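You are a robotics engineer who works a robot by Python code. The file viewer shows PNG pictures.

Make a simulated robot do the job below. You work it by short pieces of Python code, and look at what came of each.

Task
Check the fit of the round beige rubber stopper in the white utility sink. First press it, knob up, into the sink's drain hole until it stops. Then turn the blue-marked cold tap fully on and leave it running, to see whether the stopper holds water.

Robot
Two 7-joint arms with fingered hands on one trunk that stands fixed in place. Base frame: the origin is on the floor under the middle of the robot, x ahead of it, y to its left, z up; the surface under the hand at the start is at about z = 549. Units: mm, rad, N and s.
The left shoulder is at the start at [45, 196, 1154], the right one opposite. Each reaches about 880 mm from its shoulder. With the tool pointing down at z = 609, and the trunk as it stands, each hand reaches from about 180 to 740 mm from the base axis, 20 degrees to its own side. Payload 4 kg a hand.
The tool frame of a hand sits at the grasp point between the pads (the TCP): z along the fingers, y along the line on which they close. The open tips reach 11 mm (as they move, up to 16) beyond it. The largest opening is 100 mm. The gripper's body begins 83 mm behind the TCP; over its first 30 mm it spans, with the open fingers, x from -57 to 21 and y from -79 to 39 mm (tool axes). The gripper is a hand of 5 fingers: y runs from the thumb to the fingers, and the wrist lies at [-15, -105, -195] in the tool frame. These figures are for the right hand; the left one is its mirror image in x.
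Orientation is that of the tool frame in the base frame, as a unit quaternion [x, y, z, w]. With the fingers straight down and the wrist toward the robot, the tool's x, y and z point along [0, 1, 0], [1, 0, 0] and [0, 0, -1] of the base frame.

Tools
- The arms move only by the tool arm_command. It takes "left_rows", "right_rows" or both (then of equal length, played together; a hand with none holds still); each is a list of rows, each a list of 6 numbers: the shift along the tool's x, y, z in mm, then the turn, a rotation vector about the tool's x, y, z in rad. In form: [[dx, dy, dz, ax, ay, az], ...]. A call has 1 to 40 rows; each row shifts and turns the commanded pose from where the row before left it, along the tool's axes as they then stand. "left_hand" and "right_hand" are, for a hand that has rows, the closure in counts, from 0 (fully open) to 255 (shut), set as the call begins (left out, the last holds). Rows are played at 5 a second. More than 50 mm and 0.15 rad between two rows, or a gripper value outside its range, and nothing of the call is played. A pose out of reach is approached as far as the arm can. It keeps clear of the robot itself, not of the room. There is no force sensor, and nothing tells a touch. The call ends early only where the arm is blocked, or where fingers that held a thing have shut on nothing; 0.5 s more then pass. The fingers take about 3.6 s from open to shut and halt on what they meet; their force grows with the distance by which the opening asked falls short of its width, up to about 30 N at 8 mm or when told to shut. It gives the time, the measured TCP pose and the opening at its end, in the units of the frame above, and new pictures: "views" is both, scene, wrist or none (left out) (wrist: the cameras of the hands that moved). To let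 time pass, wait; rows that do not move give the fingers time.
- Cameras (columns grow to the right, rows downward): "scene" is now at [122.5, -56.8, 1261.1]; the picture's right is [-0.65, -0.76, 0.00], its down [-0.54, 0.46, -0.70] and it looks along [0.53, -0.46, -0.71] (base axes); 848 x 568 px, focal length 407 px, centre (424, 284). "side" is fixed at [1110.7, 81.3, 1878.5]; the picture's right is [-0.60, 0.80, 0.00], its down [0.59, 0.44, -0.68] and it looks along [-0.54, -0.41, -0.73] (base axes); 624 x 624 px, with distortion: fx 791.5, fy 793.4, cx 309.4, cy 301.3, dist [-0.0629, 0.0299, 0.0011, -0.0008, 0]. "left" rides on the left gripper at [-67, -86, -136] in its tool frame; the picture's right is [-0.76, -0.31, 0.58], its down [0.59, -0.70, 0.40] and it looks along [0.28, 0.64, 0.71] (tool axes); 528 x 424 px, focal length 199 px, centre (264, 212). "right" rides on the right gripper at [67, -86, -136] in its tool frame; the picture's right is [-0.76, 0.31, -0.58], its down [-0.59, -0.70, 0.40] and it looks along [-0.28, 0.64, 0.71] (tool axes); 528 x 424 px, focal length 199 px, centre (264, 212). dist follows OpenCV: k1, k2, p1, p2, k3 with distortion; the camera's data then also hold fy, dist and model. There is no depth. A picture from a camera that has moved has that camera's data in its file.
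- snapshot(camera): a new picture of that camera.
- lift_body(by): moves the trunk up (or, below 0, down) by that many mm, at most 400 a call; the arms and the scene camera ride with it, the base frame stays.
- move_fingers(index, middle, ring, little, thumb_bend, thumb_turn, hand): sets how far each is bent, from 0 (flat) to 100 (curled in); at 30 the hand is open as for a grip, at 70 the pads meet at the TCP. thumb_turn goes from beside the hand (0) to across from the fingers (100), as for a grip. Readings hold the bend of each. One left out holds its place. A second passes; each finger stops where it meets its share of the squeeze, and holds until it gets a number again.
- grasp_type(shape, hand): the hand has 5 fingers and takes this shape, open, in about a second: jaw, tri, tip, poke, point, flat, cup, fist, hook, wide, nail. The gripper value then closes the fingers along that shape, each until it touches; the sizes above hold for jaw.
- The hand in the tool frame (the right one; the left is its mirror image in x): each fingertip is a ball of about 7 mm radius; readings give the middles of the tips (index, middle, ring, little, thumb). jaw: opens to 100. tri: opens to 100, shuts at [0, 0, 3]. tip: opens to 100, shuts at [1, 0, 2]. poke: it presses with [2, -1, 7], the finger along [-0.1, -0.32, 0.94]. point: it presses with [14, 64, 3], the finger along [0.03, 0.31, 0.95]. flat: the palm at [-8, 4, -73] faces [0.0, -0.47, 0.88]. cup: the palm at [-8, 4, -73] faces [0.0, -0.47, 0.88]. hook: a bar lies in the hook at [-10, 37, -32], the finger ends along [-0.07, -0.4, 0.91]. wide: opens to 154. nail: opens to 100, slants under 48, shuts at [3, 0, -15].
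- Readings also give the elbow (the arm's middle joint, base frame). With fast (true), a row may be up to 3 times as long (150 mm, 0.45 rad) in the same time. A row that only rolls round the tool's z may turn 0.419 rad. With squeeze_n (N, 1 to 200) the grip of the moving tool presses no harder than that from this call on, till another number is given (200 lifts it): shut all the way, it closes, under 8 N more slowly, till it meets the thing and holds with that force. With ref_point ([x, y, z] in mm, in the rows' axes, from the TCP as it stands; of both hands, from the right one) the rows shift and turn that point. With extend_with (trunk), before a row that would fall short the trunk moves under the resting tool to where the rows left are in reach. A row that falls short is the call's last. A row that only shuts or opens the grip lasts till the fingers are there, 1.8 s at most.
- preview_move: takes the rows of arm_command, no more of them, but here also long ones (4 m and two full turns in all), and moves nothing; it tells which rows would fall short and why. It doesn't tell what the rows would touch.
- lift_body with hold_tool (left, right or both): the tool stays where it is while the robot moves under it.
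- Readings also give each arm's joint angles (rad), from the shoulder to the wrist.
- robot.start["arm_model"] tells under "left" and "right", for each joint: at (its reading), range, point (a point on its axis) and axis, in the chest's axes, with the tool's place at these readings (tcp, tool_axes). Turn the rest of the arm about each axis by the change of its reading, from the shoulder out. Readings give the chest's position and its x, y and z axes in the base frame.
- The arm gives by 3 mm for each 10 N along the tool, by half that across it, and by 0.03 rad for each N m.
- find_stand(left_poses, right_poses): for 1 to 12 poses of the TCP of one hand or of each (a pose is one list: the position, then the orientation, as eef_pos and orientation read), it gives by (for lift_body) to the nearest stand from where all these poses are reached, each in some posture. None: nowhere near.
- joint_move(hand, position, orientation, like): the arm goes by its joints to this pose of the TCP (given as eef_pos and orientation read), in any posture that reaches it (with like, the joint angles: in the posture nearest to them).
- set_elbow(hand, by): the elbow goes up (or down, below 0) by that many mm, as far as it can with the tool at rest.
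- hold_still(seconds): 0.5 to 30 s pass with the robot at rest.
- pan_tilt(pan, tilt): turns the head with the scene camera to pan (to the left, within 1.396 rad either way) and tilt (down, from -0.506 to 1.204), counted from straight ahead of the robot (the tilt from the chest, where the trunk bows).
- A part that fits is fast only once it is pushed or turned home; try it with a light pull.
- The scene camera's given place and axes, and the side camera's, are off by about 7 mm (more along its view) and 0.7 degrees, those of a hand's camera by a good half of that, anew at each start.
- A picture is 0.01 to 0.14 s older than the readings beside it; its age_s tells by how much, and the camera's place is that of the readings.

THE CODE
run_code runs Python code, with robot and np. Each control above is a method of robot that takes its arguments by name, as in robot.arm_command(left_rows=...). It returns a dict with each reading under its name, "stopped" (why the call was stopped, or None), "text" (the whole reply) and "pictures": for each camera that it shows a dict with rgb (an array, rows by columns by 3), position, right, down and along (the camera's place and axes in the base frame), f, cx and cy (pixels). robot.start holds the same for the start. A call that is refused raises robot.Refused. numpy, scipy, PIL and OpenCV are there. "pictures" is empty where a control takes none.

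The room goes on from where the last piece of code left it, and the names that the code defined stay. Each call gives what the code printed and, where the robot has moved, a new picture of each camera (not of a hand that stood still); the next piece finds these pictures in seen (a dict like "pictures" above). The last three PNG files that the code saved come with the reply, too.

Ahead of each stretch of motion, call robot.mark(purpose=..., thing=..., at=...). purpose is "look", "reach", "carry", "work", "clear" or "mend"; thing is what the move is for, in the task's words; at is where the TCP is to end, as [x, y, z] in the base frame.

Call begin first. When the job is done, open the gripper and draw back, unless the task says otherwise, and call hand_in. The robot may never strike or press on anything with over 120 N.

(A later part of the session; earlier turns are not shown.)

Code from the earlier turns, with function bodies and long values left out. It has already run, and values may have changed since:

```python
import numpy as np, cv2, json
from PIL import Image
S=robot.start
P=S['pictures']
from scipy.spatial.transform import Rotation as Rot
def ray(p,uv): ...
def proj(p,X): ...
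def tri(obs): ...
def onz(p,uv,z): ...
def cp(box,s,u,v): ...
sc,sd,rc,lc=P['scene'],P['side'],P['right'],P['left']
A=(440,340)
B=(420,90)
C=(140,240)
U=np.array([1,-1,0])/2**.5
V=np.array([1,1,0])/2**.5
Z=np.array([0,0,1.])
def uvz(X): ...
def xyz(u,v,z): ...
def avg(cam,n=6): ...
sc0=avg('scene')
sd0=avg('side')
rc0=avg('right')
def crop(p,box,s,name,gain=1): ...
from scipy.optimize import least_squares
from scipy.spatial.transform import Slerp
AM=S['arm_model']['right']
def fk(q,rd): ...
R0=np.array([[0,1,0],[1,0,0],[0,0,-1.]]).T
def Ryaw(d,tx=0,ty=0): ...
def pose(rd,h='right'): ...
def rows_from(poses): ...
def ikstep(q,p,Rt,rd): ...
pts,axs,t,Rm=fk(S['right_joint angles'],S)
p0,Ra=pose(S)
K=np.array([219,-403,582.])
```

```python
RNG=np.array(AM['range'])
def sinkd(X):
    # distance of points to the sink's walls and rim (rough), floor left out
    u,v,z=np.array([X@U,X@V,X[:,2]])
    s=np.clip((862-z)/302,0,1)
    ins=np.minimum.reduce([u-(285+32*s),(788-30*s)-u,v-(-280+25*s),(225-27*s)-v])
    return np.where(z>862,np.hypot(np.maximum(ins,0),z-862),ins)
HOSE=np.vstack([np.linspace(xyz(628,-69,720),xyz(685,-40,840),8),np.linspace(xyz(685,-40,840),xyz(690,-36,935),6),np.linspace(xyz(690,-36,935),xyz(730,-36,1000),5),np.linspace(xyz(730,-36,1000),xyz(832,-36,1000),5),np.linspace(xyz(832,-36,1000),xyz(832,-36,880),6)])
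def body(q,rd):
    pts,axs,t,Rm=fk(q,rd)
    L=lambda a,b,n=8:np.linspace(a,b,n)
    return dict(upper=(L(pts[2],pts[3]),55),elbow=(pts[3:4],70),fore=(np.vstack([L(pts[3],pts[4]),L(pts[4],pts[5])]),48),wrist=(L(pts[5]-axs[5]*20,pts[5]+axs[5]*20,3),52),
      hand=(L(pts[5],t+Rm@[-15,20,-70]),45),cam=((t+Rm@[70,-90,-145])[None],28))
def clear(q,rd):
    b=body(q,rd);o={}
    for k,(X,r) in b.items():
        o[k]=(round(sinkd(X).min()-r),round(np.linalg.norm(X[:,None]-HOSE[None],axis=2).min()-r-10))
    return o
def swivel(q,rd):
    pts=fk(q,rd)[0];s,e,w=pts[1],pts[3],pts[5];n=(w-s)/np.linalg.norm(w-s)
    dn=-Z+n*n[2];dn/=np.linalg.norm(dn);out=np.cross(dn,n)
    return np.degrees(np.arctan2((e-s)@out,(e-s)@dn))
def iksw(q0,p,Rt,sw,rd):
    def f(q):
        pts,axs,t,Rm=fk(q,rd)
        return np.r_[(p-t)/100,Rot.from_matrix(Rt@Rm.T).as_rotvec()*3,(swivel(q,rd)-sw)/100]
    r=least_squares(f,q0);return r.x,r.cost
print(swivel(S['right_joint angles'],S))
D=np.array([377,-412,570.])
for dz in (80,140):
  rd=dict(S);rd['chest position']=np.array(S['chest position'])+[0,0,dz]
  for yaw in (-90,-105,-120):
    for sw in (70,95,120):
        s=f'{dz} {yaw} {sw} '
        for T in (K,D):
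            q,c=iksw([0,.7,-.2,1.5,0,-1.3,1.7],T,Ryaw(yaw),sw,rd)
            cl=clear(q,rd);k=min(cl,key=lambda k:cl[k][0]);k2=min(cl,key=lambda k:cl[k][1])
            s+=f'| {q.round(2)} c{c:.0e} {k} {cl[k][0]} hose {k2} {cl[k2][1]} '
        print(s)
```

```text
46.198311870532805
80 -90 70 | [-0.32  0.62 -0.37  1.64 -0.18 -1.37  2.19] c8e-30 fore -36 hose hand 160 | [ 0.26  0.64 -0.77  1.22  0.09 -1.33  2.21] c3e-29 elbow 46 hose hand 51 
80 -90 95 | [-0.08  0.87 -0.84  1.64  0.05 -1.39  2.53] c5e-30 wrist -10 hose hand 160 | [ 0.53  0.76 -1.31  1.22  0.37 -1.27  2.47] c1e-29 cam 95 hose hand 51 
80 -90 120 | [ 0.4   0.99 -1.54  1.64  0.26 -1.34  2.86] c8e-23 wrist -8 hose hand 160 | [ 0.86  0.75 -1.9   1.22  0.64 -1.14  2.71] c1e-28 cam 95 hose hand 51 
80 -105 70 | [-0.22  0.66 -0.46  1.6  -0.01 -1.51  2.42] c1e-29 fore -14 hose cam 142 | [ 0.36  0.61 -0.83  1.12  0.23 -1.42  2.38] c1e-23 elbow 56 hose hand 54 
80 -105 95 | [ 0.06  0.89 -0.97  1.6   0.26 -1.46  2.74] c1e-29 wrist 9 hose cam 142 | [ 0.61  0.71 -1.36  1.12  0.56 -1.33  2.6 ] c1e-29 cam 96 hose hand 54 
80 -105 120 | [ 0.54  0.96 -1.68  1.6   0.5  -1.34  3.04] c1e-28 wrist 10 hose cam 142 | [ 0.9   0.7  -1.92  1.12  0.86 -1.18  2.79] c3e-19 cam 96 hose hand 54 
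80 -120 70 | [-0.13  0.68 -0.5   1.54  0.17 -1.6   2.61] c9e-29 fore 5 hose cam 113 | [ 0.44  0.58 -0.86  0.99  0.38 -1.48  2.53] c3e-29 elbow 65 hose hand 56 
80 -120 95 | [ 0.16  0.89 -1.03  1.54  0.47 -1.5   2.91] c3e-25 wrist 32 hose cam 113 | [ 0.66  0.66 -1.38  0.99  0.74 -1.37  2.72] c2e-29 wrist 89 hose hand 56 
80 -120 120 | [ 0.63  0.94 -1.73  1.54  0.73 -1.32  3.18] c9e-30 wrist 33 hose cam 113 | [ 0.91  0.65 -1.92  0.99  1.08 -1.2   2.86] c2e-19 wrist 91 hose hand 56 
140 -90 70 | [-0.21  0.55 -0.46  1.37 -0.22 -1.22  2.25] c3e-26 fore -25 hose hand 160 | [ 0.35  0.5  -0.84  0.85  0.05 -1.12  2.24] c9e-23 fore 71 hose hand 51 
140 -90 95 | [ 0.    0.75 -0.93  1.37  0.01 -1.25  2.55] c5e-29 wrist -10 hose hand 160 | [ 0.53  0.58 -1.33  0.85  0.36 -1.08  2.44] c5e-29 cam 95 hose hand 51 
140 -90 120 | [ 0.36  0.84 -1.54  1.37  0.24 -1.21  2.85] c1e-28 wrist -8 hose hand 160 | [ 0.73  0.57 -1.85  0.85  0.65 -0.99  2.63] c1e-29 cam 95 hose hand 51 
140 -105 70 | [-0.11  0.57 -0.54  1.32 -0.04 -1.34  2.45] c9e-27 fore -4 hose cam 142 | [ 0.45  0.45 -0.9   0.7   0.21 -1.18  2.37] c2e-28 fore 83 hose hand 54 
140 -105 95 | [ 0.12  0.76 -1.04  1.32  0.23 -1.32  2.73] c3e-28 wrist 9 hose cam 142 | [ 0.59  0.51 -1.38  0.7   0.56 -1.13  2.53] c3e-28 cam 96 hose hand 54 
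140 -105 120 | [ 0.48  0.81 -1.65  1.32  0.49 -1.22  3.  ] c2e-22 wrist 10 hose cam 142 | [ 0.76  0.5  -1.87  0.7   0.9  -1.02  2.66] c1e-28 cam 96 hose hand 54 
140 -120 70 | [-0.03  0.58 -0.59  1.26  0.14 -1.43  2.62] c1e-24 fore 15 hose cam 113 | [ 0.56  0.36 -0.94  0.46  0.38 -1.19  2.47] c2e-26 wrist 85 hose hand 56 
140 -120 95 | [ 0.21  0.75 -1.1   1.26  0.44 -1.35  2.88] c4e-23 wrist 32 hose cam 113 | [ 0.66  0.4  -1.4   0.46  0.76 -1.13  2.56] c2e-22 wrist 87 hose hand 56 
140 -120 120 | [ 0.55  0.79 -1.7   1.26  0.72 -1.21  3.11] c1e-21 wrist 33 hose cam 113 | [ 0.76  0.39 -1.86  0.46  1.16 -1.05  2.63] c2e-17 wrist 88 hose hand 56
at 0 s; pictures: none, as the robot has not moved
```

```python
Rg=Ryaw(-105,0,-10)
print(Rg.round(2),uvz(K+Rg@[-15,-105,-195]))
rd=dict(S);rd['chest position']=np.array(S['chest position'])+[0,0,120]
for top,sw in ((xyz(470,-130,860),90),(xyz(470,-130,860),100),(xyz(460,-130,780),95)):
    q1,c=iksw([0.3,1.1,-.8,2.1,0,-1.7,2.6],top,Rg,sw,rd);print('q1',q1.round(2),c)
    q0=np.array(S['right_joint angles'])
    for s in np.linspace(0,1,7):
        q=q0+(q1-q0)*s;pts,axs,t,Rm=fk(q,rd);cl=clear(q,rd)
        print('  ',uvz(t),uvz(pts[3]),uvz(pts[5]),min(v[0] for v in cl.values()),min(v[1] for v in cl.values()))
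    q=q1
    for i,p in enumerate(np.vstack([np.linspace(top,K,11)[1:],np.linspace(K,D,6)[1:]])):
        q=ikstep(q,p,Rg,rd)
        if i%5==4: print('   d',uvz(p),q.round(2),round(swivel(q,rd)),clear(q,rd))
```

```text
[[ 0.95 -0.26 -0.17]
 [-0.25 -0.97  0.04]
 [-0.17  0.   -0.98]] [403.9 -29.6 776.6]
q1 [-0.13  1.24 -0.38  2.21  0.72 -1.96  2.51] 3.497314766240465e-30
   [ 601.  -104.1 1196.2] [ 385.6 -351.5 1163.3] [ 537.1 -188.9 1391.2] 231 238
   [ 589.5  -80.3 1129.7] [ 391.1 -345.7 1161.5] [ 550.3 -136.5 1340.9] 229 167
   [ 572.1  -66.9 1064.4] [ 395.3 -340.7 1159.1] [ 550.1  -92.2 1283.9] 227 115
   [ 550.4  -65.2 1002. ] [ 398.1 -336.6 1156.3] [ 536.9  -58.2 1223.5] 224 98
   [525.5 -76.  944.9] [ 399.6 -333.6 1153.4] [ 511.9  -35.9 1162.9] 186 104
   [498.3 -98.3 896.6] [ 400.  -331.8 1150.9] [ 476.9  -26.3 1105.6] 143 135
   [ 470. -130.  860.] [ 399.4 -331.3 1148.9] [ 434.   -29.3 1054.6] 104 156
   d [ 454.9 -130.1  721. ] [-0.07  0.97 -0.61  1.87  0.42 -1.77  2.45] 84 {'upper': (148, 380), 'elbow': (133, 365), 'fore': (96, 212), 'wrist': (72, 189), 'hand': (81, 142), 'cam': (177, 149)}
   d [ 439.8 -130.1  582. ] [ 0.03  0.69 -0.75  1.34  0.24 -1.47  2.41] 79 {'upper': (84, 363), 'elbow': (69, 348), 'fore': (35, 177), 'wrist': (38, 156), 'hand': (65, 146), 'cam': (148, 127)}
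   d [557.9 -24.7 570. ] [ 0.5   0.41 -0.78  0.65  0.23 -1.31  2.14] 63 {'upper': (91, 272), 'elbow': (76, 257), 'fore': (85, 125), 'wrist': (82, 107), 'hand': (95, 46), 'cam': (82, 136)}
q1 [ 0.18  1.37 -0.77  2.21  0.82 -1.84  2.63] 1.6057665880362995e-29
   [ 601.  -104.1 1196.2] [ 385.6 -351.5 1163.3] [ 537.1 -188.9 1391.2] 231 238
   [ 587.8  -64.4 1132.2] [ 398.5 -340.9 1166.1] [ 550.8 -124.3 1342.7] 234 167
   [ 568.3  -40.3 1067.5] [ 408.9 -331.8 1169. ] [ 548.6  -71.2 1286.6] 237 114
   [ 545.2  -34.6 1004.1] [ 416.8 -324.8 1172.4] [ 533.1  -33.4 1225.8] 234 96
   [520.4 -48.6 945.3] [ 422.4 -320.2 1176.4] [ 507.   -13.6 1164.2] 208 98
   [495.2 -81.4 895.8] [ 425.9 -318.2 1181.1] [ 473.1  -12.6 1105.8] 157 131
   [ 470. -130.  860.] [ 427.5 -318.7 1186.8] [ 434.   -29.3 1054.6] 104 156
   d [ 454.9 -130.1  721. ] [ 0.14  1.08 -0.91  1.87  0.55 -1.69  2.6 ] 96 {'upper': (177, 355), 'elbow': (162, 340), 'fore': (96, 212), 'wrist': (73, 189), 'hand': (81, 142), 'cam': (177, 149)}
   d [ 439.8 -130.1  582. ] [ 0.17  0.78 -1.01  1.34  0.39 -1.43  2.54] 92 {'upper': (103, 333), 'elbow': (88, 318), 'fore': (57, 177), 'wrist': (38, 155), 'hand': (65, 146), 'cam': (148, 127)}
   d [557.9 -24.7 570. ] [ 0.55  0.46 -1.01  0.65  0.42 -1.29  2.21] 75 {'upper': (106, 261), 'elbow': (91, 246), 'fore': (92, 125), 'wrist': (83, 107), 'hand': (95, 46), 'cam': (82, 136)}
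q1 [ 0.07  1.18 -0.76  2.03  0.62 -1.79  2.59] 1.9417137280404824e-20
   [ 601.  -104.1 1196.2] [ 385.6 -351.5 1163.3] [ 537.1 -188.9 1391.2] 231 238
   [ 596.2  -73.6 1116.9] [ 392.7 -341.8 1156.3] [ 560.7 -133.  1327.9] 224 150
   [ 581.1  -54.3 1036.8] [ 398.  -332.8 1148.9] [ 565.4  -84.3 1256.3] 217 85
   [557.6 -49.8 958.6] [ 401.5 -324.8 1141.4] [ 551.7  -47.  1180.6] 194 65
   [527.8 -61.7 886.6] [ 403.5 -318.3 1134.4] [ 521.4  -24.1 1105.4] 165 81
   [494.3 -89.4 825.7] [ 404.2 -313.3 1128.2] [ 477.5  -17.9 1035.3] 124 130
   [ 460. -130.  780.] [ 403.9 -310.  1123.2] [424.  -29.3 974.6] 86 157
   d [ 449.9 -130.1  681. ] [ 0.08  0.98 -0.86  1.74  0.46 -1.65  2.55] 92 {'upper': (146, 354), 'elbow': (131, 339), 'fore': (82, 204), 'wrist': (58, 184), 'hand': (77, 136), 'cam': (168, 139)}
   d [ 439.8 -130.1  582. ] [ 0.13  0.76 -0.93  1.34  0.35 -1.44  2.5 ] 88 {'upper': (97, 341), 'elbow': (82, 326), 'fore': (52, 177), 'wrist': (38, 155), 'hand': (65, 146), 'cam': (148, 127)}
   d [557.9 -24.7 570. ] [ 0.54  0.45 -0.94  0.65  0.37 -1.3   2.19] 71 {'upper': (102, 264), 'elbow': (87, 249), 'fore': (92, 125), 'wrist': (83, 107), 'hand': (95, 46), 'cam': (82, 136)}
at 0 s; pictures: none, as the robot has not moved
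```

```python
robot.mark(purpose='reach',thing='rubber stopper',at=[219,-403,585])
r=robot.lift_body(by=110);print(r['text'])
top=xyz(465,-130,820)
q1,c=iksw([0.18,1.3,-.8,2.1,0.7,-1.8,2.6],top,Rg,100,r);print(q1,c)
q0=np.array(r['right_joint angles']);m=1e9
for s in np.linspace(0,1,11):
    cl=clear(q0+(q1-q0)*s,r);m=min(m,min(min(v) for v in cl.values()))
print(m)
if m>50 and c<1e-8:
    r=robot.joint_move(hand='right',position=top.tolist(),orientation=Rot.from_matrix(Rg).as_quat().tolist(),like=q1.tolist());print(r['text'])
    r=robot.grasp_type(shape='tri',hand='right');print(r['text'])
```

```text
clock: 1.9
left_eef_pos: [584.9, -75.6, 1250.4]
left_orientation: [0.707, 0.707, 0.0, -0.001]
left_grip_width: 99.9
left_shape: jaw
left_bend: [30.0, 30.0, 30.0, 30.0, 30.0, 98.0]
left_fingertips: [[-5.9, 55.3, 0.8], [10.3, 57.2, 4.5], [28.0, 58.0, 0.1], [43.5, 54.5, -21.1], [-0.1, -57.8, 2.9]]
left_joint angles: [1.426, -0.103, -0.684, 1.379, 0.422, -2.011, 0.78]
left_elbow: [367.6, 140.5, 1227.0]
right_eef_pos: [351.9, -498.6, 1184.9]
right_orientation: [0.706, 0.708, -0.001, -0.001]
right_grip_width: 99.9
right_shape: jaw
right_bend: [30.0, 30.0, 30.0, 30.0, 30.0, 98.0]
right_fingertips: [[6.3, 54.9, -0.3], [-10.8, 56.5, 4.1], [-27.7, 57.6, -0.4], [-43.8, 52.6, -21.0], [-0.1, -58.5, 2.4]]
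right_joint angles: [0.038, 1.1, 0.85, 2.028, 1.292, -1.864, 0.091]
right_elbow: [50.3, -512.6, 1128.7]
trunk travel left (down, up): [-463.0, 284.0]
chest position: [10.5, -0.1, 1264.6]
chest axes: [[0.9995, 0.0, -0.0329], [0.0, 1.0, 0.0003], [0.0329, -0.0004, 0.9995]]
head pan, tilt: [-0.71, 0.792]
[ 0.32534239  1.30732685 -1.00600103  2.11626962  0.79688081 -1.80330508
  2.64216247] 7.675452013194354e-30
82
clock: 5.4
left_eef_pos: [584.4, -74.6, 1252.7]
left_orientation: [0.707, 0.707, 0.0, -0.001]
left_grip_width: 99.9
left_shape: jaw
left_bend: [30.0, 30.0, 30.0, 30.0, 30.0, 98.0]
left_fingertips: [[-5.9, 55.3, 0.8], [10.3, 57.2, 4.5], [28.0, 58.0, 0.1], [43.5, 54.5, -21.1], [-0.1, -57.8, 2.9]]
left_joint angles: [1.426, -0.103, -0.684, 1.379, 0.422, -2.011, 0.78]
left_elbow: [367.6, 140.5, 1227.0]
right_eef_pos: [237.2, -420.1, 819.9]
right_orientation: [0.988, -0.128, -0.087, -0.012]
right_grip_width: 99.9
right_shape: jaw
right_bend: [30.0, 30.0, 30.0, 30.0, 30.0, 98.0]
right_fingertips: [[6.3, 54.9, -0.3], [-10.8, 56.5, 4.1], [-27.7, 57.6, -0.4], [-43.8, 52.6, -21.0], [-0.1, -58.5, 2.4]]
right_joint angles: [0.298, 1.302, -0.977, 2.114, 0.789, -1.805, 2.63]
right_elbow: [77.9, -520.0, 1158.8]
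trunk travel left (down, up): [-463.0, 284.0]
chest position: [10.2, -1.3, 1265.5]
chest axes: [[0.9995, 0.0, -0.0323], [0.0, 1.0, 0.0002], [0.0323, -0.0002, 0.9995]]
head pan, tilt: [-0.71, 0.792]
clock: 6.3
left_eef_pos: [584.4, -74.5, 1252.7]
left_orientation: [0.707, 0.707, 0.0, 0.0]
left_grip_width: 99.9
left_shape: jaw
left_bend: [30.0, 30.0, 30.0, 30.0, 30.0, 98.0]
left_fingertips: [[-5.9, 55.3, 0.8], [10.3, 57.2, 4.5], [28.0, 58.0, 0.1], [43.5, 54.5, -21.1], [-0.1, -57.8, 2.9]]
left_joint angles: [1.426, -0.103, -0.684, 1.379, 0.422, -2.011, 0.78]
left_elbow: [367.6, 140.5, 1227.0]
right_eef_pos: [237.5, -419.9, 820.1]
right_orientation: [0.988, -0.128, -0.087, -0.013]
right_grip_width: 99.7
right_shape: tri
right_bend: [31.0, 30.0, 91.0, 92.0, 29.0, 98.0]
right_fingertips: [[8.4, 54.4, 0.3], [-8.6, 57.3, 4.4], [-23.9, -16.1, -35.6], [-34.8, -13.1, -41.8], [-0.1, -58.5, 2.4]]
right_joint angles: [0.298, 1.302, -0.976, 2.114, 0.791, -1.806, 2.628]
right_elbow: [76.5, -520.5, 1157.7]
trunk travel left (down, up): [-463.0, 284.0]
chest position: [10.2, -1.2, 1265.4]
chest axes: [[0.9995, 0.0, -0.0323], [0.0, 1.0, 0.0002], [0.0323, -0.0002, 0.9995]]
head pan, tilt: [-0.71, 0.792]
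at 6 s; pictures: scene, right, left, side
```

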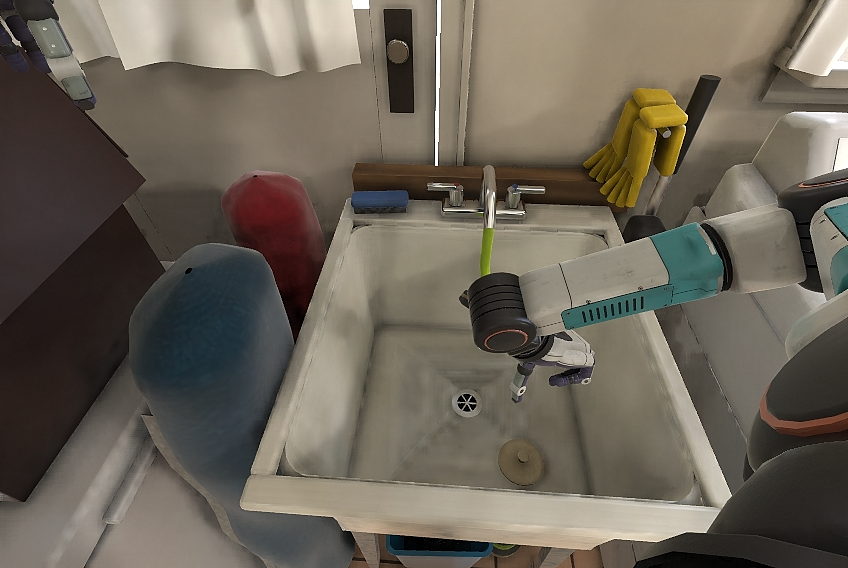

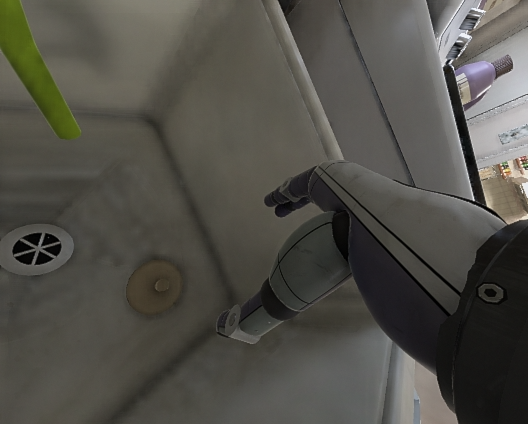

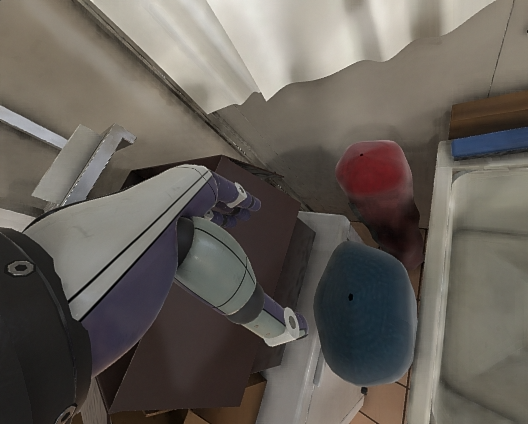

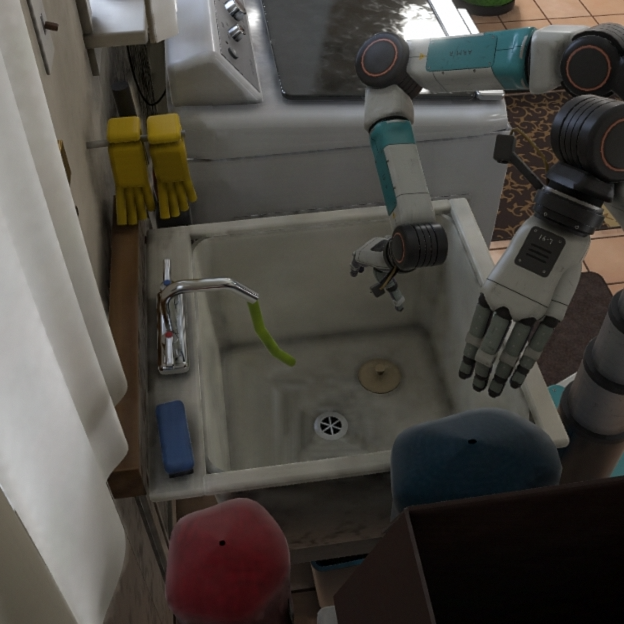

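```python
r1=r;sc1=avg('scene',4);rc1=avg('right',4);sd1=avg('side',3)
crop(rc1,(0,205,200,335),6,'a.png',1.8)
crop(sc1,(440,380,560,500),8,'b.png',1.4)
crop(sc1,(415,150,565,240),8,'c.png',1.2)
print({a:b for a,b in rc1.items() if a!='rgb'})
```

```text
{'position': array([ 345.1, -361.4,  940.2]), 'right': array([-0.7005, -0.1341,  0.7009]), 'down': array([-0.4479,  0.8473, -0.2855]), 'along': array([-0.5556, -0.5139, -0.6537]), 'f': 199.4, 'cx': 264.0, 'cy': 212.0, 'age_s': 0.021}
at 6 s; pictures: a.png, b.png, c.png
```

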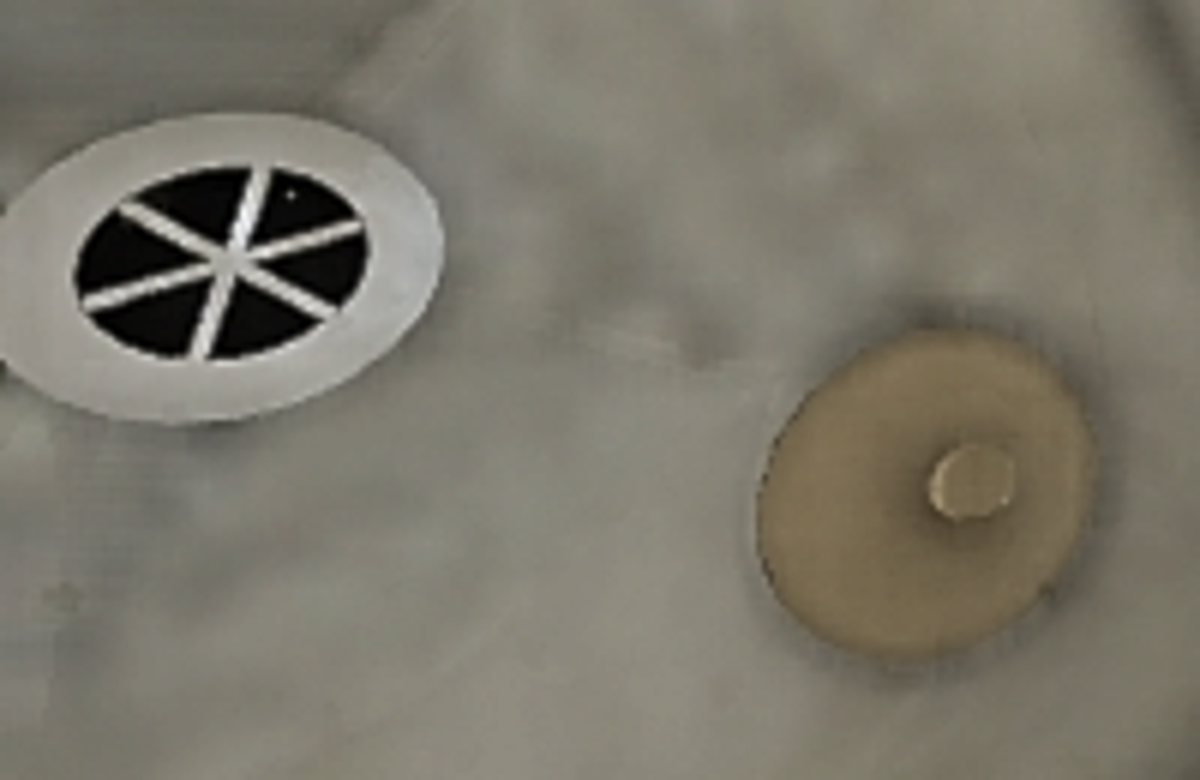

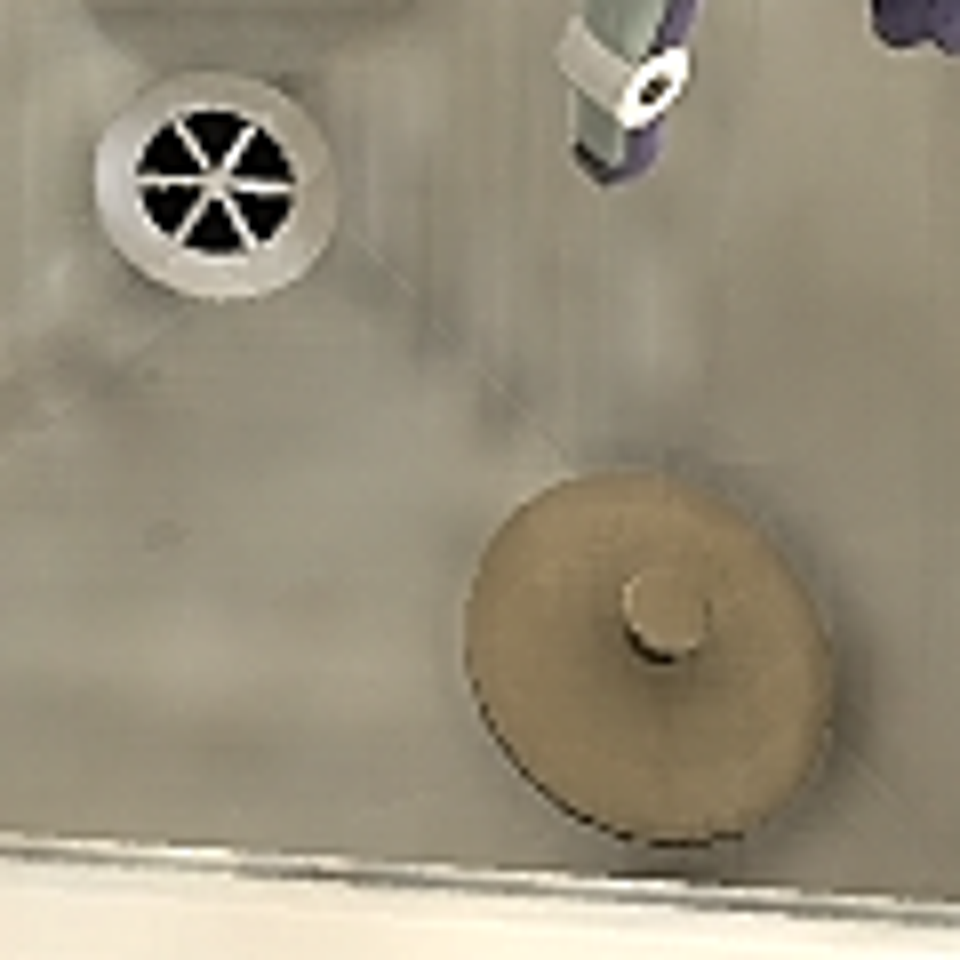

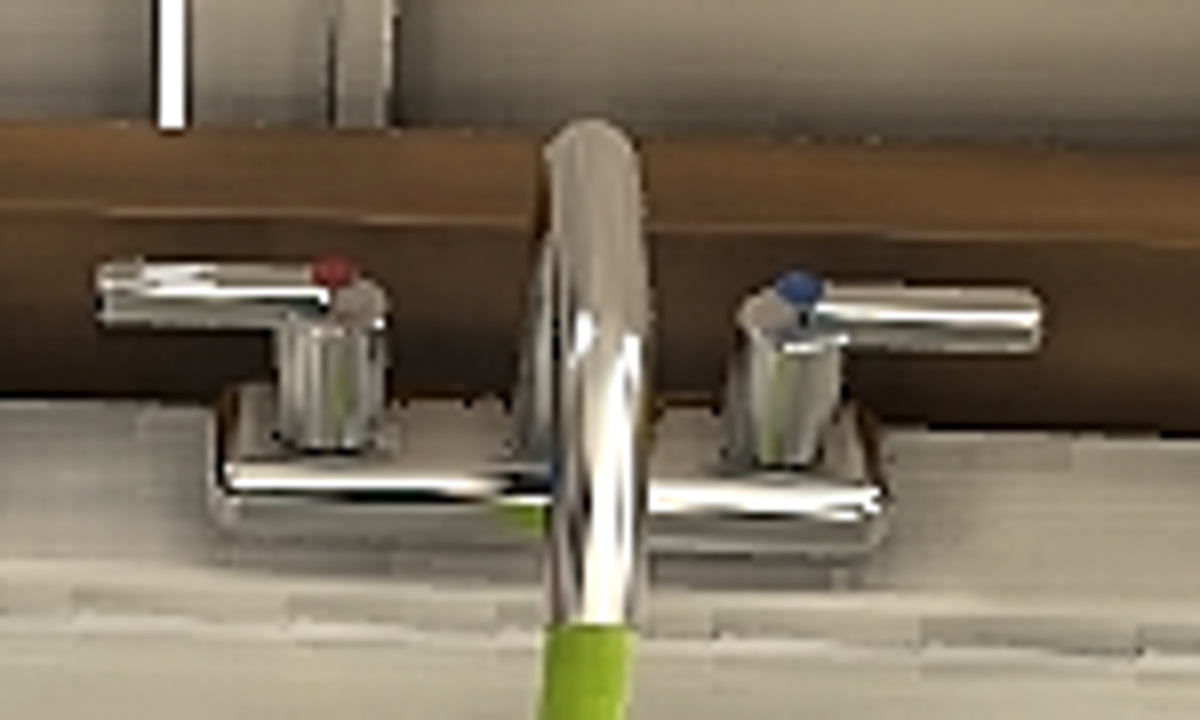

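```python
print(tri([(rc1,cp((0,205),6,974,481)),(sc1,cp((440,380),8,668,610)),(sd0,cp((350,350),16,481,280)),(sc0,cp((505,412),14,530,380)),(rc0,cp((20,230),6,309,651))]))
print(onz(rc1,cp((0,205),6,974,481),592),onz(rc1,cp((0,205),6,232,263),560))
CMD=[top.copy(),Rg.copy()]
def path(ways,step=30,rstep=0.12,ease=True):
    ps=[(CMD[0],CMD[1])]
    for p,Rb in ways:
        pa,Ra=ps[-1];p=np.array(p,float)
        ang=np.linalg.norm(Rot.from_matrix(Ra.T@Rb).as_rotvec())
        n=max(1,int(np.ceil(max(np.linalg.norm(p-pa)/step,ang/rstep)-1e-6)))
        sl=Slerp([0,1],Rot.from_matrix([Ra,Rb]))
        for s in np.linspace(0,1,n+1)[1:]: ps.append((pa+(p-pa)*s,sl(s).as_matrix()))
    return ps
def show(r):
    p,Rm=pose(r)
    print('t',r['clock'],'stop',r['stopped'],'pos',p,'uvz',uvz(p),'err',(p-CMD[0]).round(1),Rot.from_matrix(Rm@CMD[1].T).as_rotvec().round(3),'w',r['right_grip_width'])
    print(' bend',r['right_bend'],r['right_fingertips'])
    q=r['right_joint angles'];print(' q',q,'sw',round(swivel(q,r)),'elbow',uvz(r['right_elbow']),'chest',r['chest position']);print(' ',clear(q,r))
def go(ways,step=30,rstep=0.12,**kw):
    ps=path(ways,step,rstep)
    r=robot.arm_command(right_rows=rows_from(ps),**kw)
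    CMD[0],CMD[1]=ps[-1]
    show(r)
    if r['stopped']: print(r['text'])
    return r
r=go([(xyz(450,-130,700),Rg)],right_hand=100)
r2=r;rc2=avg('right',4);sc2=avg('scene',3);sd2=avg('side',3)
crop(rc2,(0,150,330,400),4,'a.png',1.6)
```

```text
(array([ 220.5, -404.1,  585.5]), [9.8, 3.7, 6.6, 3.9, 4.3])
[ 232.9 -403.9  592. ] [ 384.7 -414.   560. ]
t 7.8 stop None pos [ 226.2 -411.   699.2] uvz [ 450.6 -130.7  699.2] err [-0.1 -0.9 -0.8] [0.002 0.003 0.004] w 63.4
 bend [45.0, 46.0, 93.0, 96.0, 45.0, 99.0] [[9.2, 38.5, 3.7], [-7.8, 37.1, 4.2], [-23.2, -16.0, -41.2], [-32.9, -15.8, -48.3], [0.4, -39.5, 2.6]]
 q [0.218, 1.068, -1.058, 1.801, 0.592, -1.651, 2.615] sw 97 elbow [ 396.7 -289.3 1081.4] chest [10.1, -1.2, 1265.5]
  {'upper': (166, 347), 'elbow': (151, 332), 'fore': (86, 210), 'wrist': (63, 190), 'hand': (78, 139), 'cam': (171, 144)}
at 8 s; pictures: scene, right, side, a.png
```

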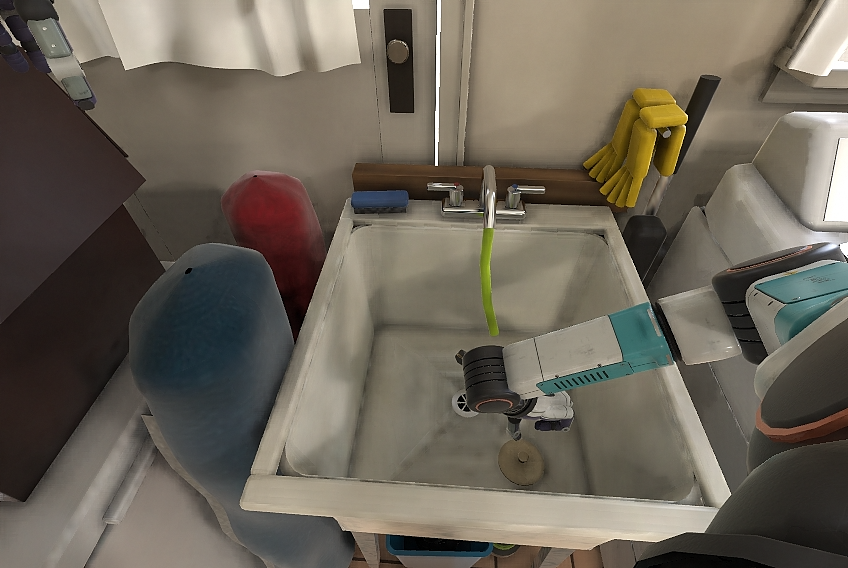

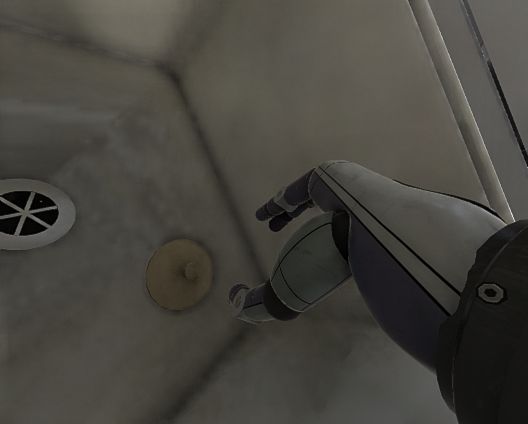

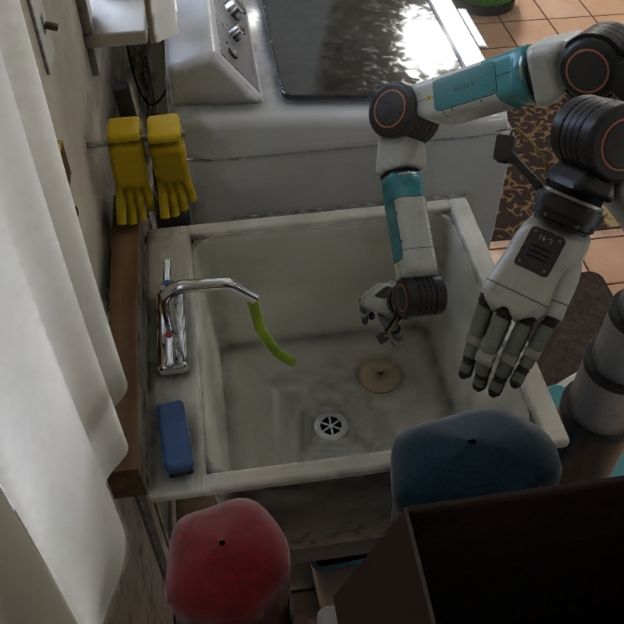

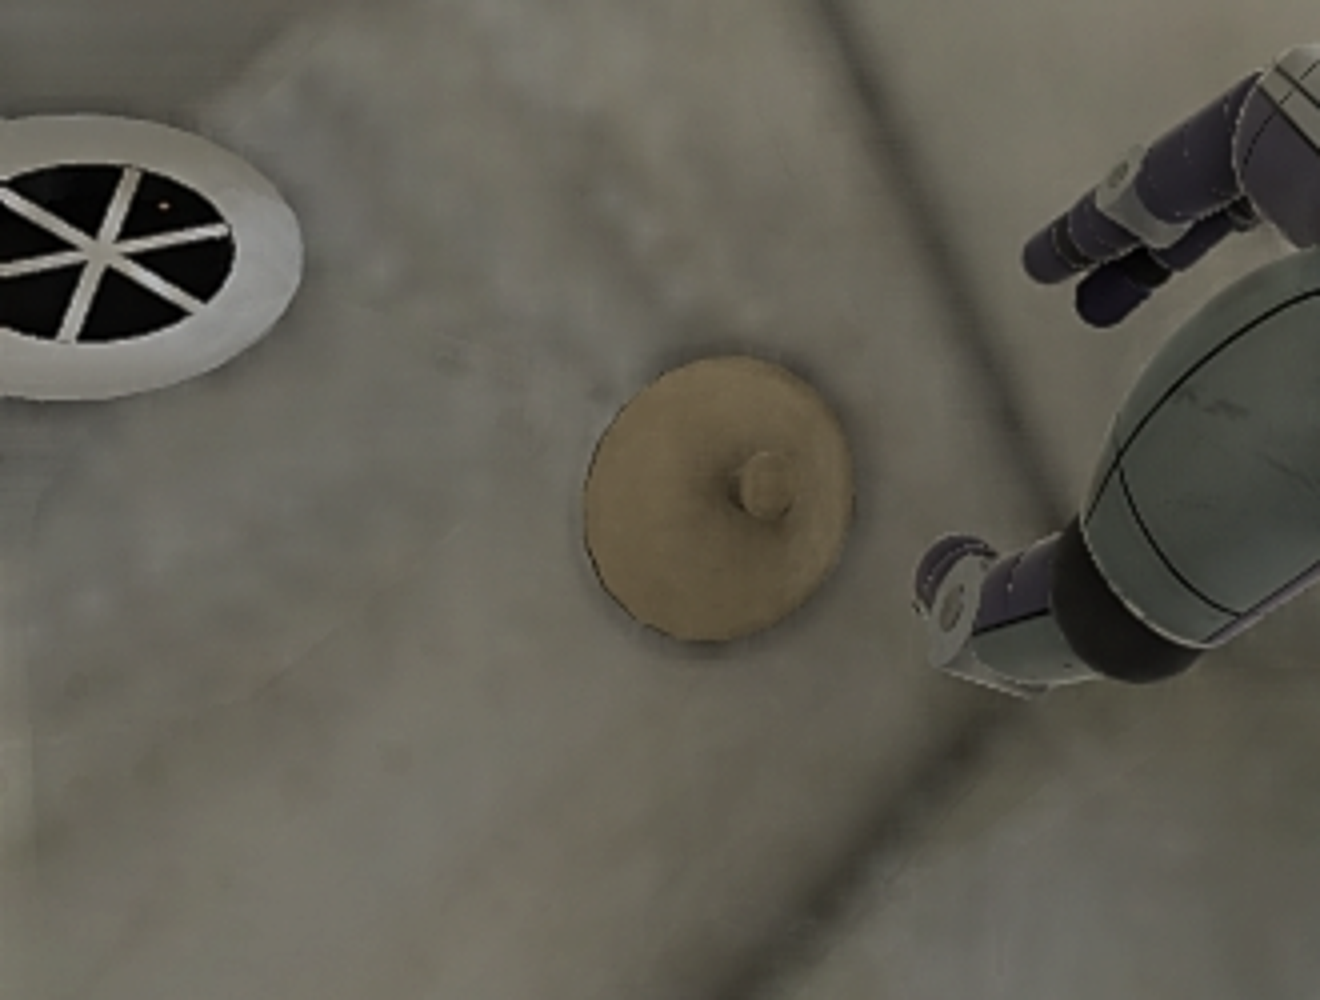

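```python
def cq(box,s,u,v): return (box[0]+u/s,box[1]+v/s)
def disc_edge(p,c,rad,s=6,th=None):
    x0,y0=max(0,int(c[0]-rad)),max(0,int(c[1]-rad))
    a=p['rgb'][y0:int(c[1]+rad),x0:int(c[0]+rad)].astype(np.float32)
    m=(a[...,0]-a[...,2])/(a[...,0]+a[...,2]+1)
    m=cv2.resize(m,None,fx=s,fy=s,interpolation=cv2.INTER_CUBIC)
    if th is None: th=(np.percentile(m,15)+np.percentile(m,85))/2
    cs,_=cv2.findContours((m>th).astype(np.uint8),cv2.RETR_EXTERNAL,cv2.CHAIN_APPROX_NONE)
    cn=max(cs,key=cv2.contourArea)[:,0]
    cn=cn[::max(1,len(cn)//40)]
    return (cn+0.5)/s+[x0,y0]
EDG=[('side',sd0,disc_edge(sd0,(380,376),28)),('scene',sc1,disc_edge(sc1,(521,462),27)),('right',rc0,disc_edge(rc0,(72,339),36)),('right',rc1,disc_edge(rc1,(155,287),38)),('right',rc2,disc_edge(rc2,(180,274),45))]
OBS=[('drain','scene',sc0,cq(A,6,226,254)),('drain','side',sd0,cq((300,340),8,249,686)),('drain','right',rc0,cq((20,230),6,664,264)),('drain','right',rc1,cq((0,205),6,232,263)),('drain','scene',sc1,cq((440,380),8,216,183)),('drain','right',rc2,cq((0,150),4,101,251)),
('knob','right',rc1,cq((0,205),6,976,480)),('knob','scene',sc1,cq((440,380),8,668,610)),('knob','side',sd0,cq((350,350),16,481,280)),('knob','scene',sc0,cq((505,412),14,530,380)),('knob','right',rc0,cq((20,230),6,309,651)),('knob','right',rc2,cq((0,150),4,768,485)),
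('blue','scene',sc0,cq(B,6,677,269)),('blue','side',sd0,cq(C,4,108,169)),('blue','scene',sc1,cq((415,150),8,800,286)),
('red','scene',sc0,cq(B,6,284,260)),('red','side',sd0,cq(C,4,115,376)),('red','scene',sc1,cq((415,150),8,332,271))]
def tipsw(rd,h='right'):
    p,Rm=pose(rd,h);return p+np.array(rd[h+'_fingertips'])@Rm.T
def overlay(p,X,box,s,name,gain=1.5,rad=None):
    a=np.array(crop(p,box,s,name,gain));X=np.atleast_2d(X)
    for x,uv in zip(X,np.atleast_2d(proj(p,X))):
        rr=2 if rad is None else int(rad*p['f']*s/((x-p['position'])@p['along']))
        cv2.circle(a,(int((uv[0]-box[0])*s),int((uv[1]-box[1])*s)),rr,(255,0,0),1)
    Image.fromarray(a).save(name)
overlay(rc2,tipsw(r2),(210,180,330,330),7,'a.png',2,7)
overlay(sd0,tipsw(S),(245,140,345,230),10,'b.png',1.8,7)
overlay(sc0,tipsw(S),(530,40,680,150),7,'c.png',1.4,7)
```

```text
at 8 s; pictures: a.png, b.png, c.png
```

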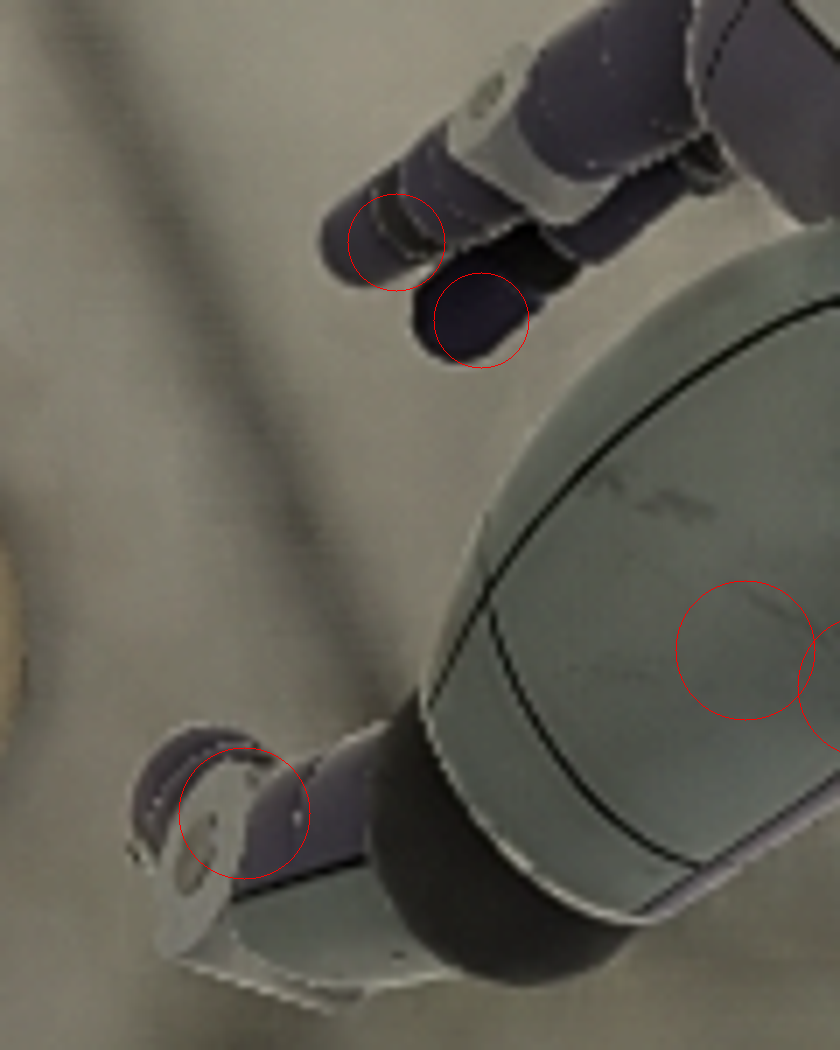

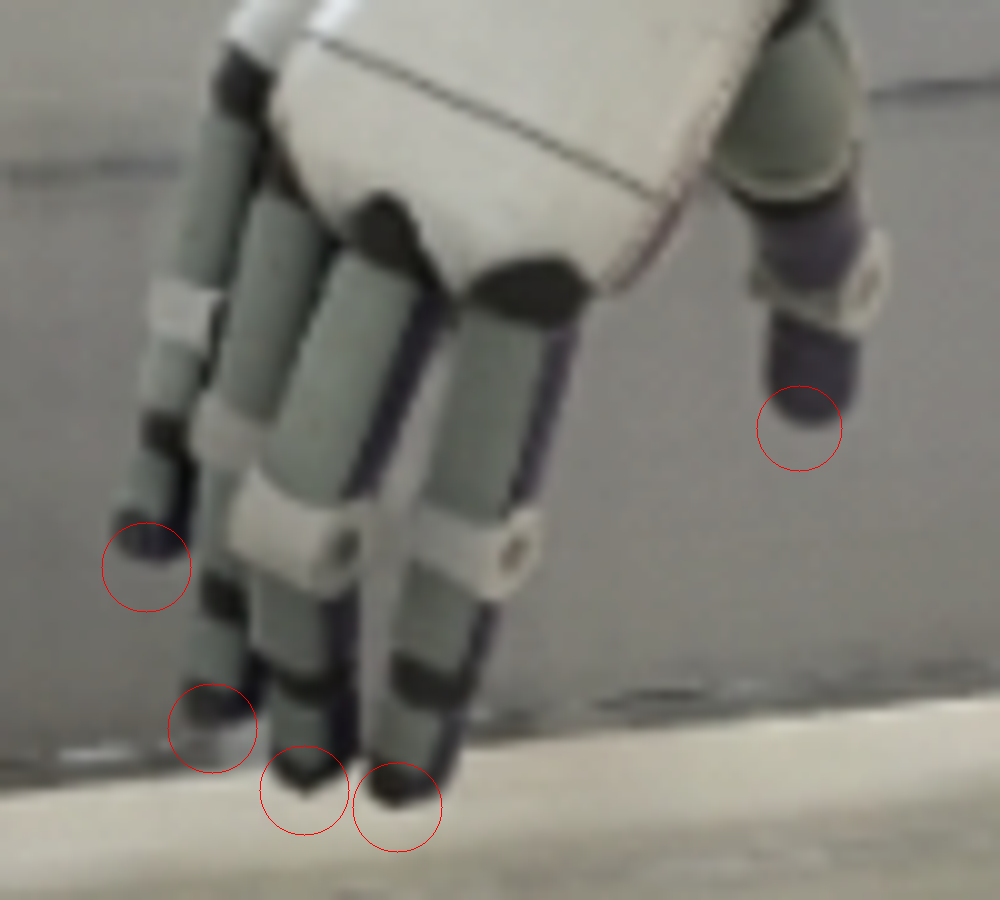

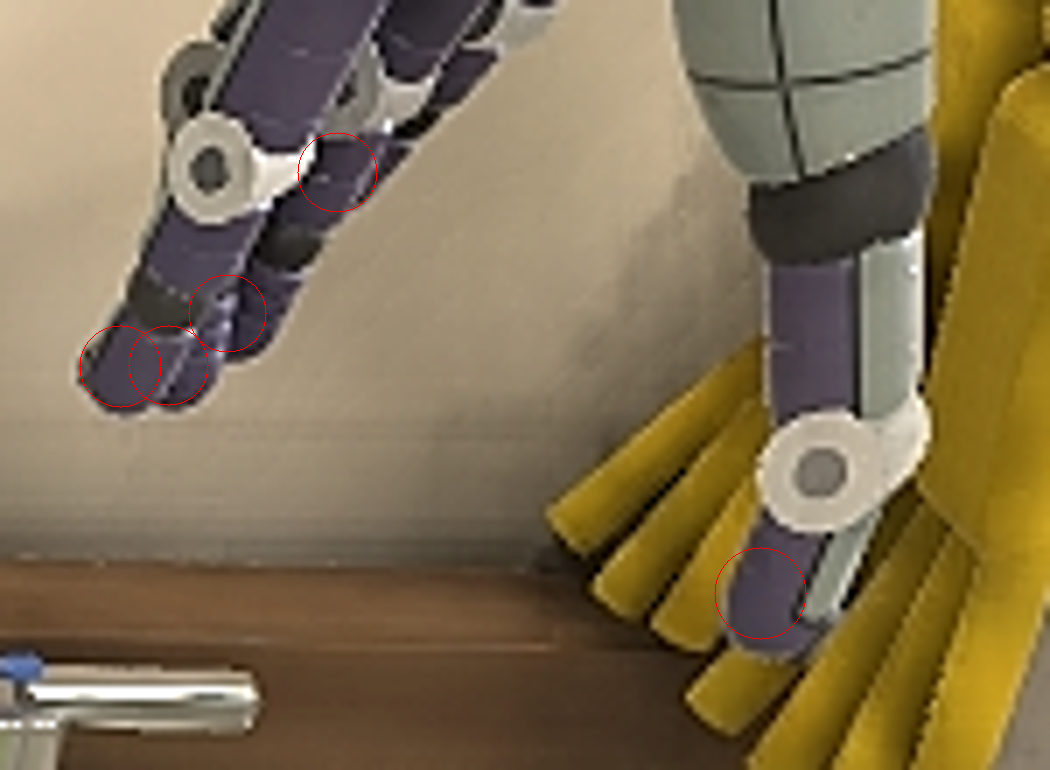

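```python
T2=tipsw(r2);T0=tipsw(S)
KN=[('right',rc2,T2[0],cq((210,180),7,367,239),1.5),('right',rc2,T2[1],cq((210,180),7,459,316),1.5),('right',rc2,T2[4],cq((210,180),7,203,795),2.5),
('side',sd0,T0[0],cq((245,140),10,411,762),1),('side',sd0,T0[1],cq((245,140),10,314,748),1),('side',sd0,T0[4],cq((245,140),10,811,382),1.2),
('scene',sc0,T0[0],cq((530,40),7,124,370),1),('scene',sc0,T0[1],cq((530,40),7,177,368),1),('scene',sc0,T0[4],cq((530,40),7,772,606),2)]
CI={'scene':0,'side':1,'right':2}
def corr(p,e):
    M=np.array([p['right'],p['down'],p['along']]).T
    q=dict(p);q['position']=p['position']+M@e[:3];M2=M@Rot.from_rotvec(e[3:6]).as_matrix()
    q['right'],q['down'],q['along']=M2.T;return q
def onz_(p,uv,z):
    o,d=ray(p,uv);return o+d*(z-o[2])/d[2]
def BA():
    names=sorted({o[0] for o in OBS})
    X0=[tri([(o[2],o[3]) for o in OBS if o[0]==n])[0] for n in names]
    def f(x,verbose=False):
        E=x[:18].reshape(3,6);d=x[18:22];X=x[22:].reshape(-1,3);res=[]
        for i,(a,b) in enumerate([(5,0.009),(5,0.009),(3,0.005)]): res+=[E[i,:3]/[a,a,a*1.5],E[i,3:]/b]
        for n,c,p,uv in OBS:
            e=(proj(corr(p,E[CI[c]]),X[names.index(n)])-uv);res.append(e/0.6)
            if verbose: print(n,c,e.round(1),end='; ')
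        for c,p,Xk,uv,sg in KN:
            e=proj(corr(p,E[CI[c]]),Xk)-uv;res.append(e/sg)
            if verbose: print('tip',c,e.round(1),end='; ')
        for c,p,pts in EDG:
            q=corr(p,E[CI[c]]);W=np.array([onz_(q,uv,d[2]) for uv in pts])
            e=(np.linalg.norm(W[:,:2]-d[:2],axis=1)-d[3]);res.append(e*p['f']/np.linalg.norm(d[:3]-q['position'])/1.8)
            if verbose: print('edge',c,e.mean().round(1),e.std().round(1),end='; ')
        return np.concatenate(res)
    r=least_squares(f,np.r_[np.zeros(18),219,-403,560,44,np.ravel(X0)],x_scale='jac')
    f(r.x,True);sd_=np.sqrt(np.diag(np.linalg.inv(r.jac.T@r.jac)))
    print();print(r.x[:18].reshape(3,6).round(3));print('disc',r.x[18:22].round(1),sd_[18:22].round(1))
    X=dict(zip(names,r.x[22:].reshape(-1,3)))
    for i,n in enumerate(names): print(n,X[n].round(1),uvz(X[n]),sd_[22+3*i:25+3*i].round(1))
    return r.x[:18].reshape(3,6),X,r.x[18:22]
E,X,disc=BA()
```

```text
drain scene [ 0.  -0.3]; drain side [ 0.1 -0.2]; drain right [0.3 0.1]; drain right [-1.1 -0.4]; drain scene [0.1 0.2]; drain right [0.6 0.5]; knob right [-0.4  0. ]; knob scene [-0.2  0.2]; knob side [0.1 0.6]; knob scene [-0.1 -0.1]; knob right [0.1 0.1]; knob right [ 0.8 -0.2]; blue scene [-0.2  0.3]; blue side [-0.1 -0.4]; blue scene [-0.1 -0.1]; red scene [ 0.  -0.1]; red side [0.2 0.4]; red scene [ 0.3 -0.2]; tip right [ 0.  -1.1]; tip right [-0.8 -0.8]; tip right [-0.5  1.9]; tip side [-0.2 -0.1]; tip side [ 0.2 -0.3]; tip side [-0.2 -0.2]; tip scene [0.4 0.1]; tip scene [-0.3  0.2]; tip scene [ 0.1 -1.5]; edge side 0.4 0.5; edge scene -0.2 0.7; edge right -0.5 0.5; edge right -0.2 0.7; edge right 0.1 0.6; 
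[[-1.168e+00 -3.029e+00  1.232e+00 -1.000e-03 -2.000e-03  7.000e-03]
 [ 5.080e-01 -5.050e-01 -1.028e+00 -6.000e-03 -2.000e-03  5.000e-03]
 [ 4.840e+00  1.478e+00  2.601e+00 -0.000e+00 -4.000e-03 -1.000e-03]]
disc [ 221.3 -405.7  548.6   45.5] [1.  0.7 2.5 0.4]
blue [ 525.1 -656.2  931.9] [835.3 -92.7 931.9] [1.4 1.8 1.6]
drain [ 382.  -415.2  548.2] [563.7 -23.5 548.2] [0.8 0.8 2.5]
knob [ 221.7 -405.7  574.7] [ 443.6 -130.2  574.7] [0.9 0.7 2.4]
red [ 606.4 -574.1  932.5] [834.8  22.8 932.5] [1.4 1.7 1.6]
at 8 s; pictures: none, as the robot has not moved
```

```python
robot.mark(purpose='reach',thing='rubber stopper',at=[222,-406,571])
r=go([([222,-405.3,612],Rg)],step=25,right_hand=140)
r3=r;rc3=avg('right',6);sc3=avg('scene',3);sd3=avg('side',3)
crop(rc3,(160,190,320,330),8,'a.png',2)
crop(sc3,(470,410,570,500),10,'b.png',1.5)
```

```text
t 9.1 stop None pos [ 219.7 -406.3  610.6] uvz [ 442.6 -131.9  610.6] err [-2.3 -1.  -1.4] [0.002 0.003 0.004] w 43.3
 bend [53.0, 55.0, 94.0, 96.0, 54.0, 100.0] [[7.7, 28.4, 4.2], [-7.5, 25.2, 3.0], [-24.6, -17.0, -42.2], [-33.8, -16.5, -50.0], [0.9, -26.8, 1.8]]
 q [0.218, 0.883, -1.129, 1.478, 0.501, -1.482, 2.588] sw 97 elbow [ 376.8 -252.8 1032.4] chest [10.0, -0.8, 1266.1]
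  {'upper': (118, 329), 'elbow': (103, 314), 'fore': (69, 181), 'wrist': (45, 161), 'hand': (69, 140), 'cam': (154, 124)}
at 9 s; pictures: scene, right, side, a.png, b.png
```

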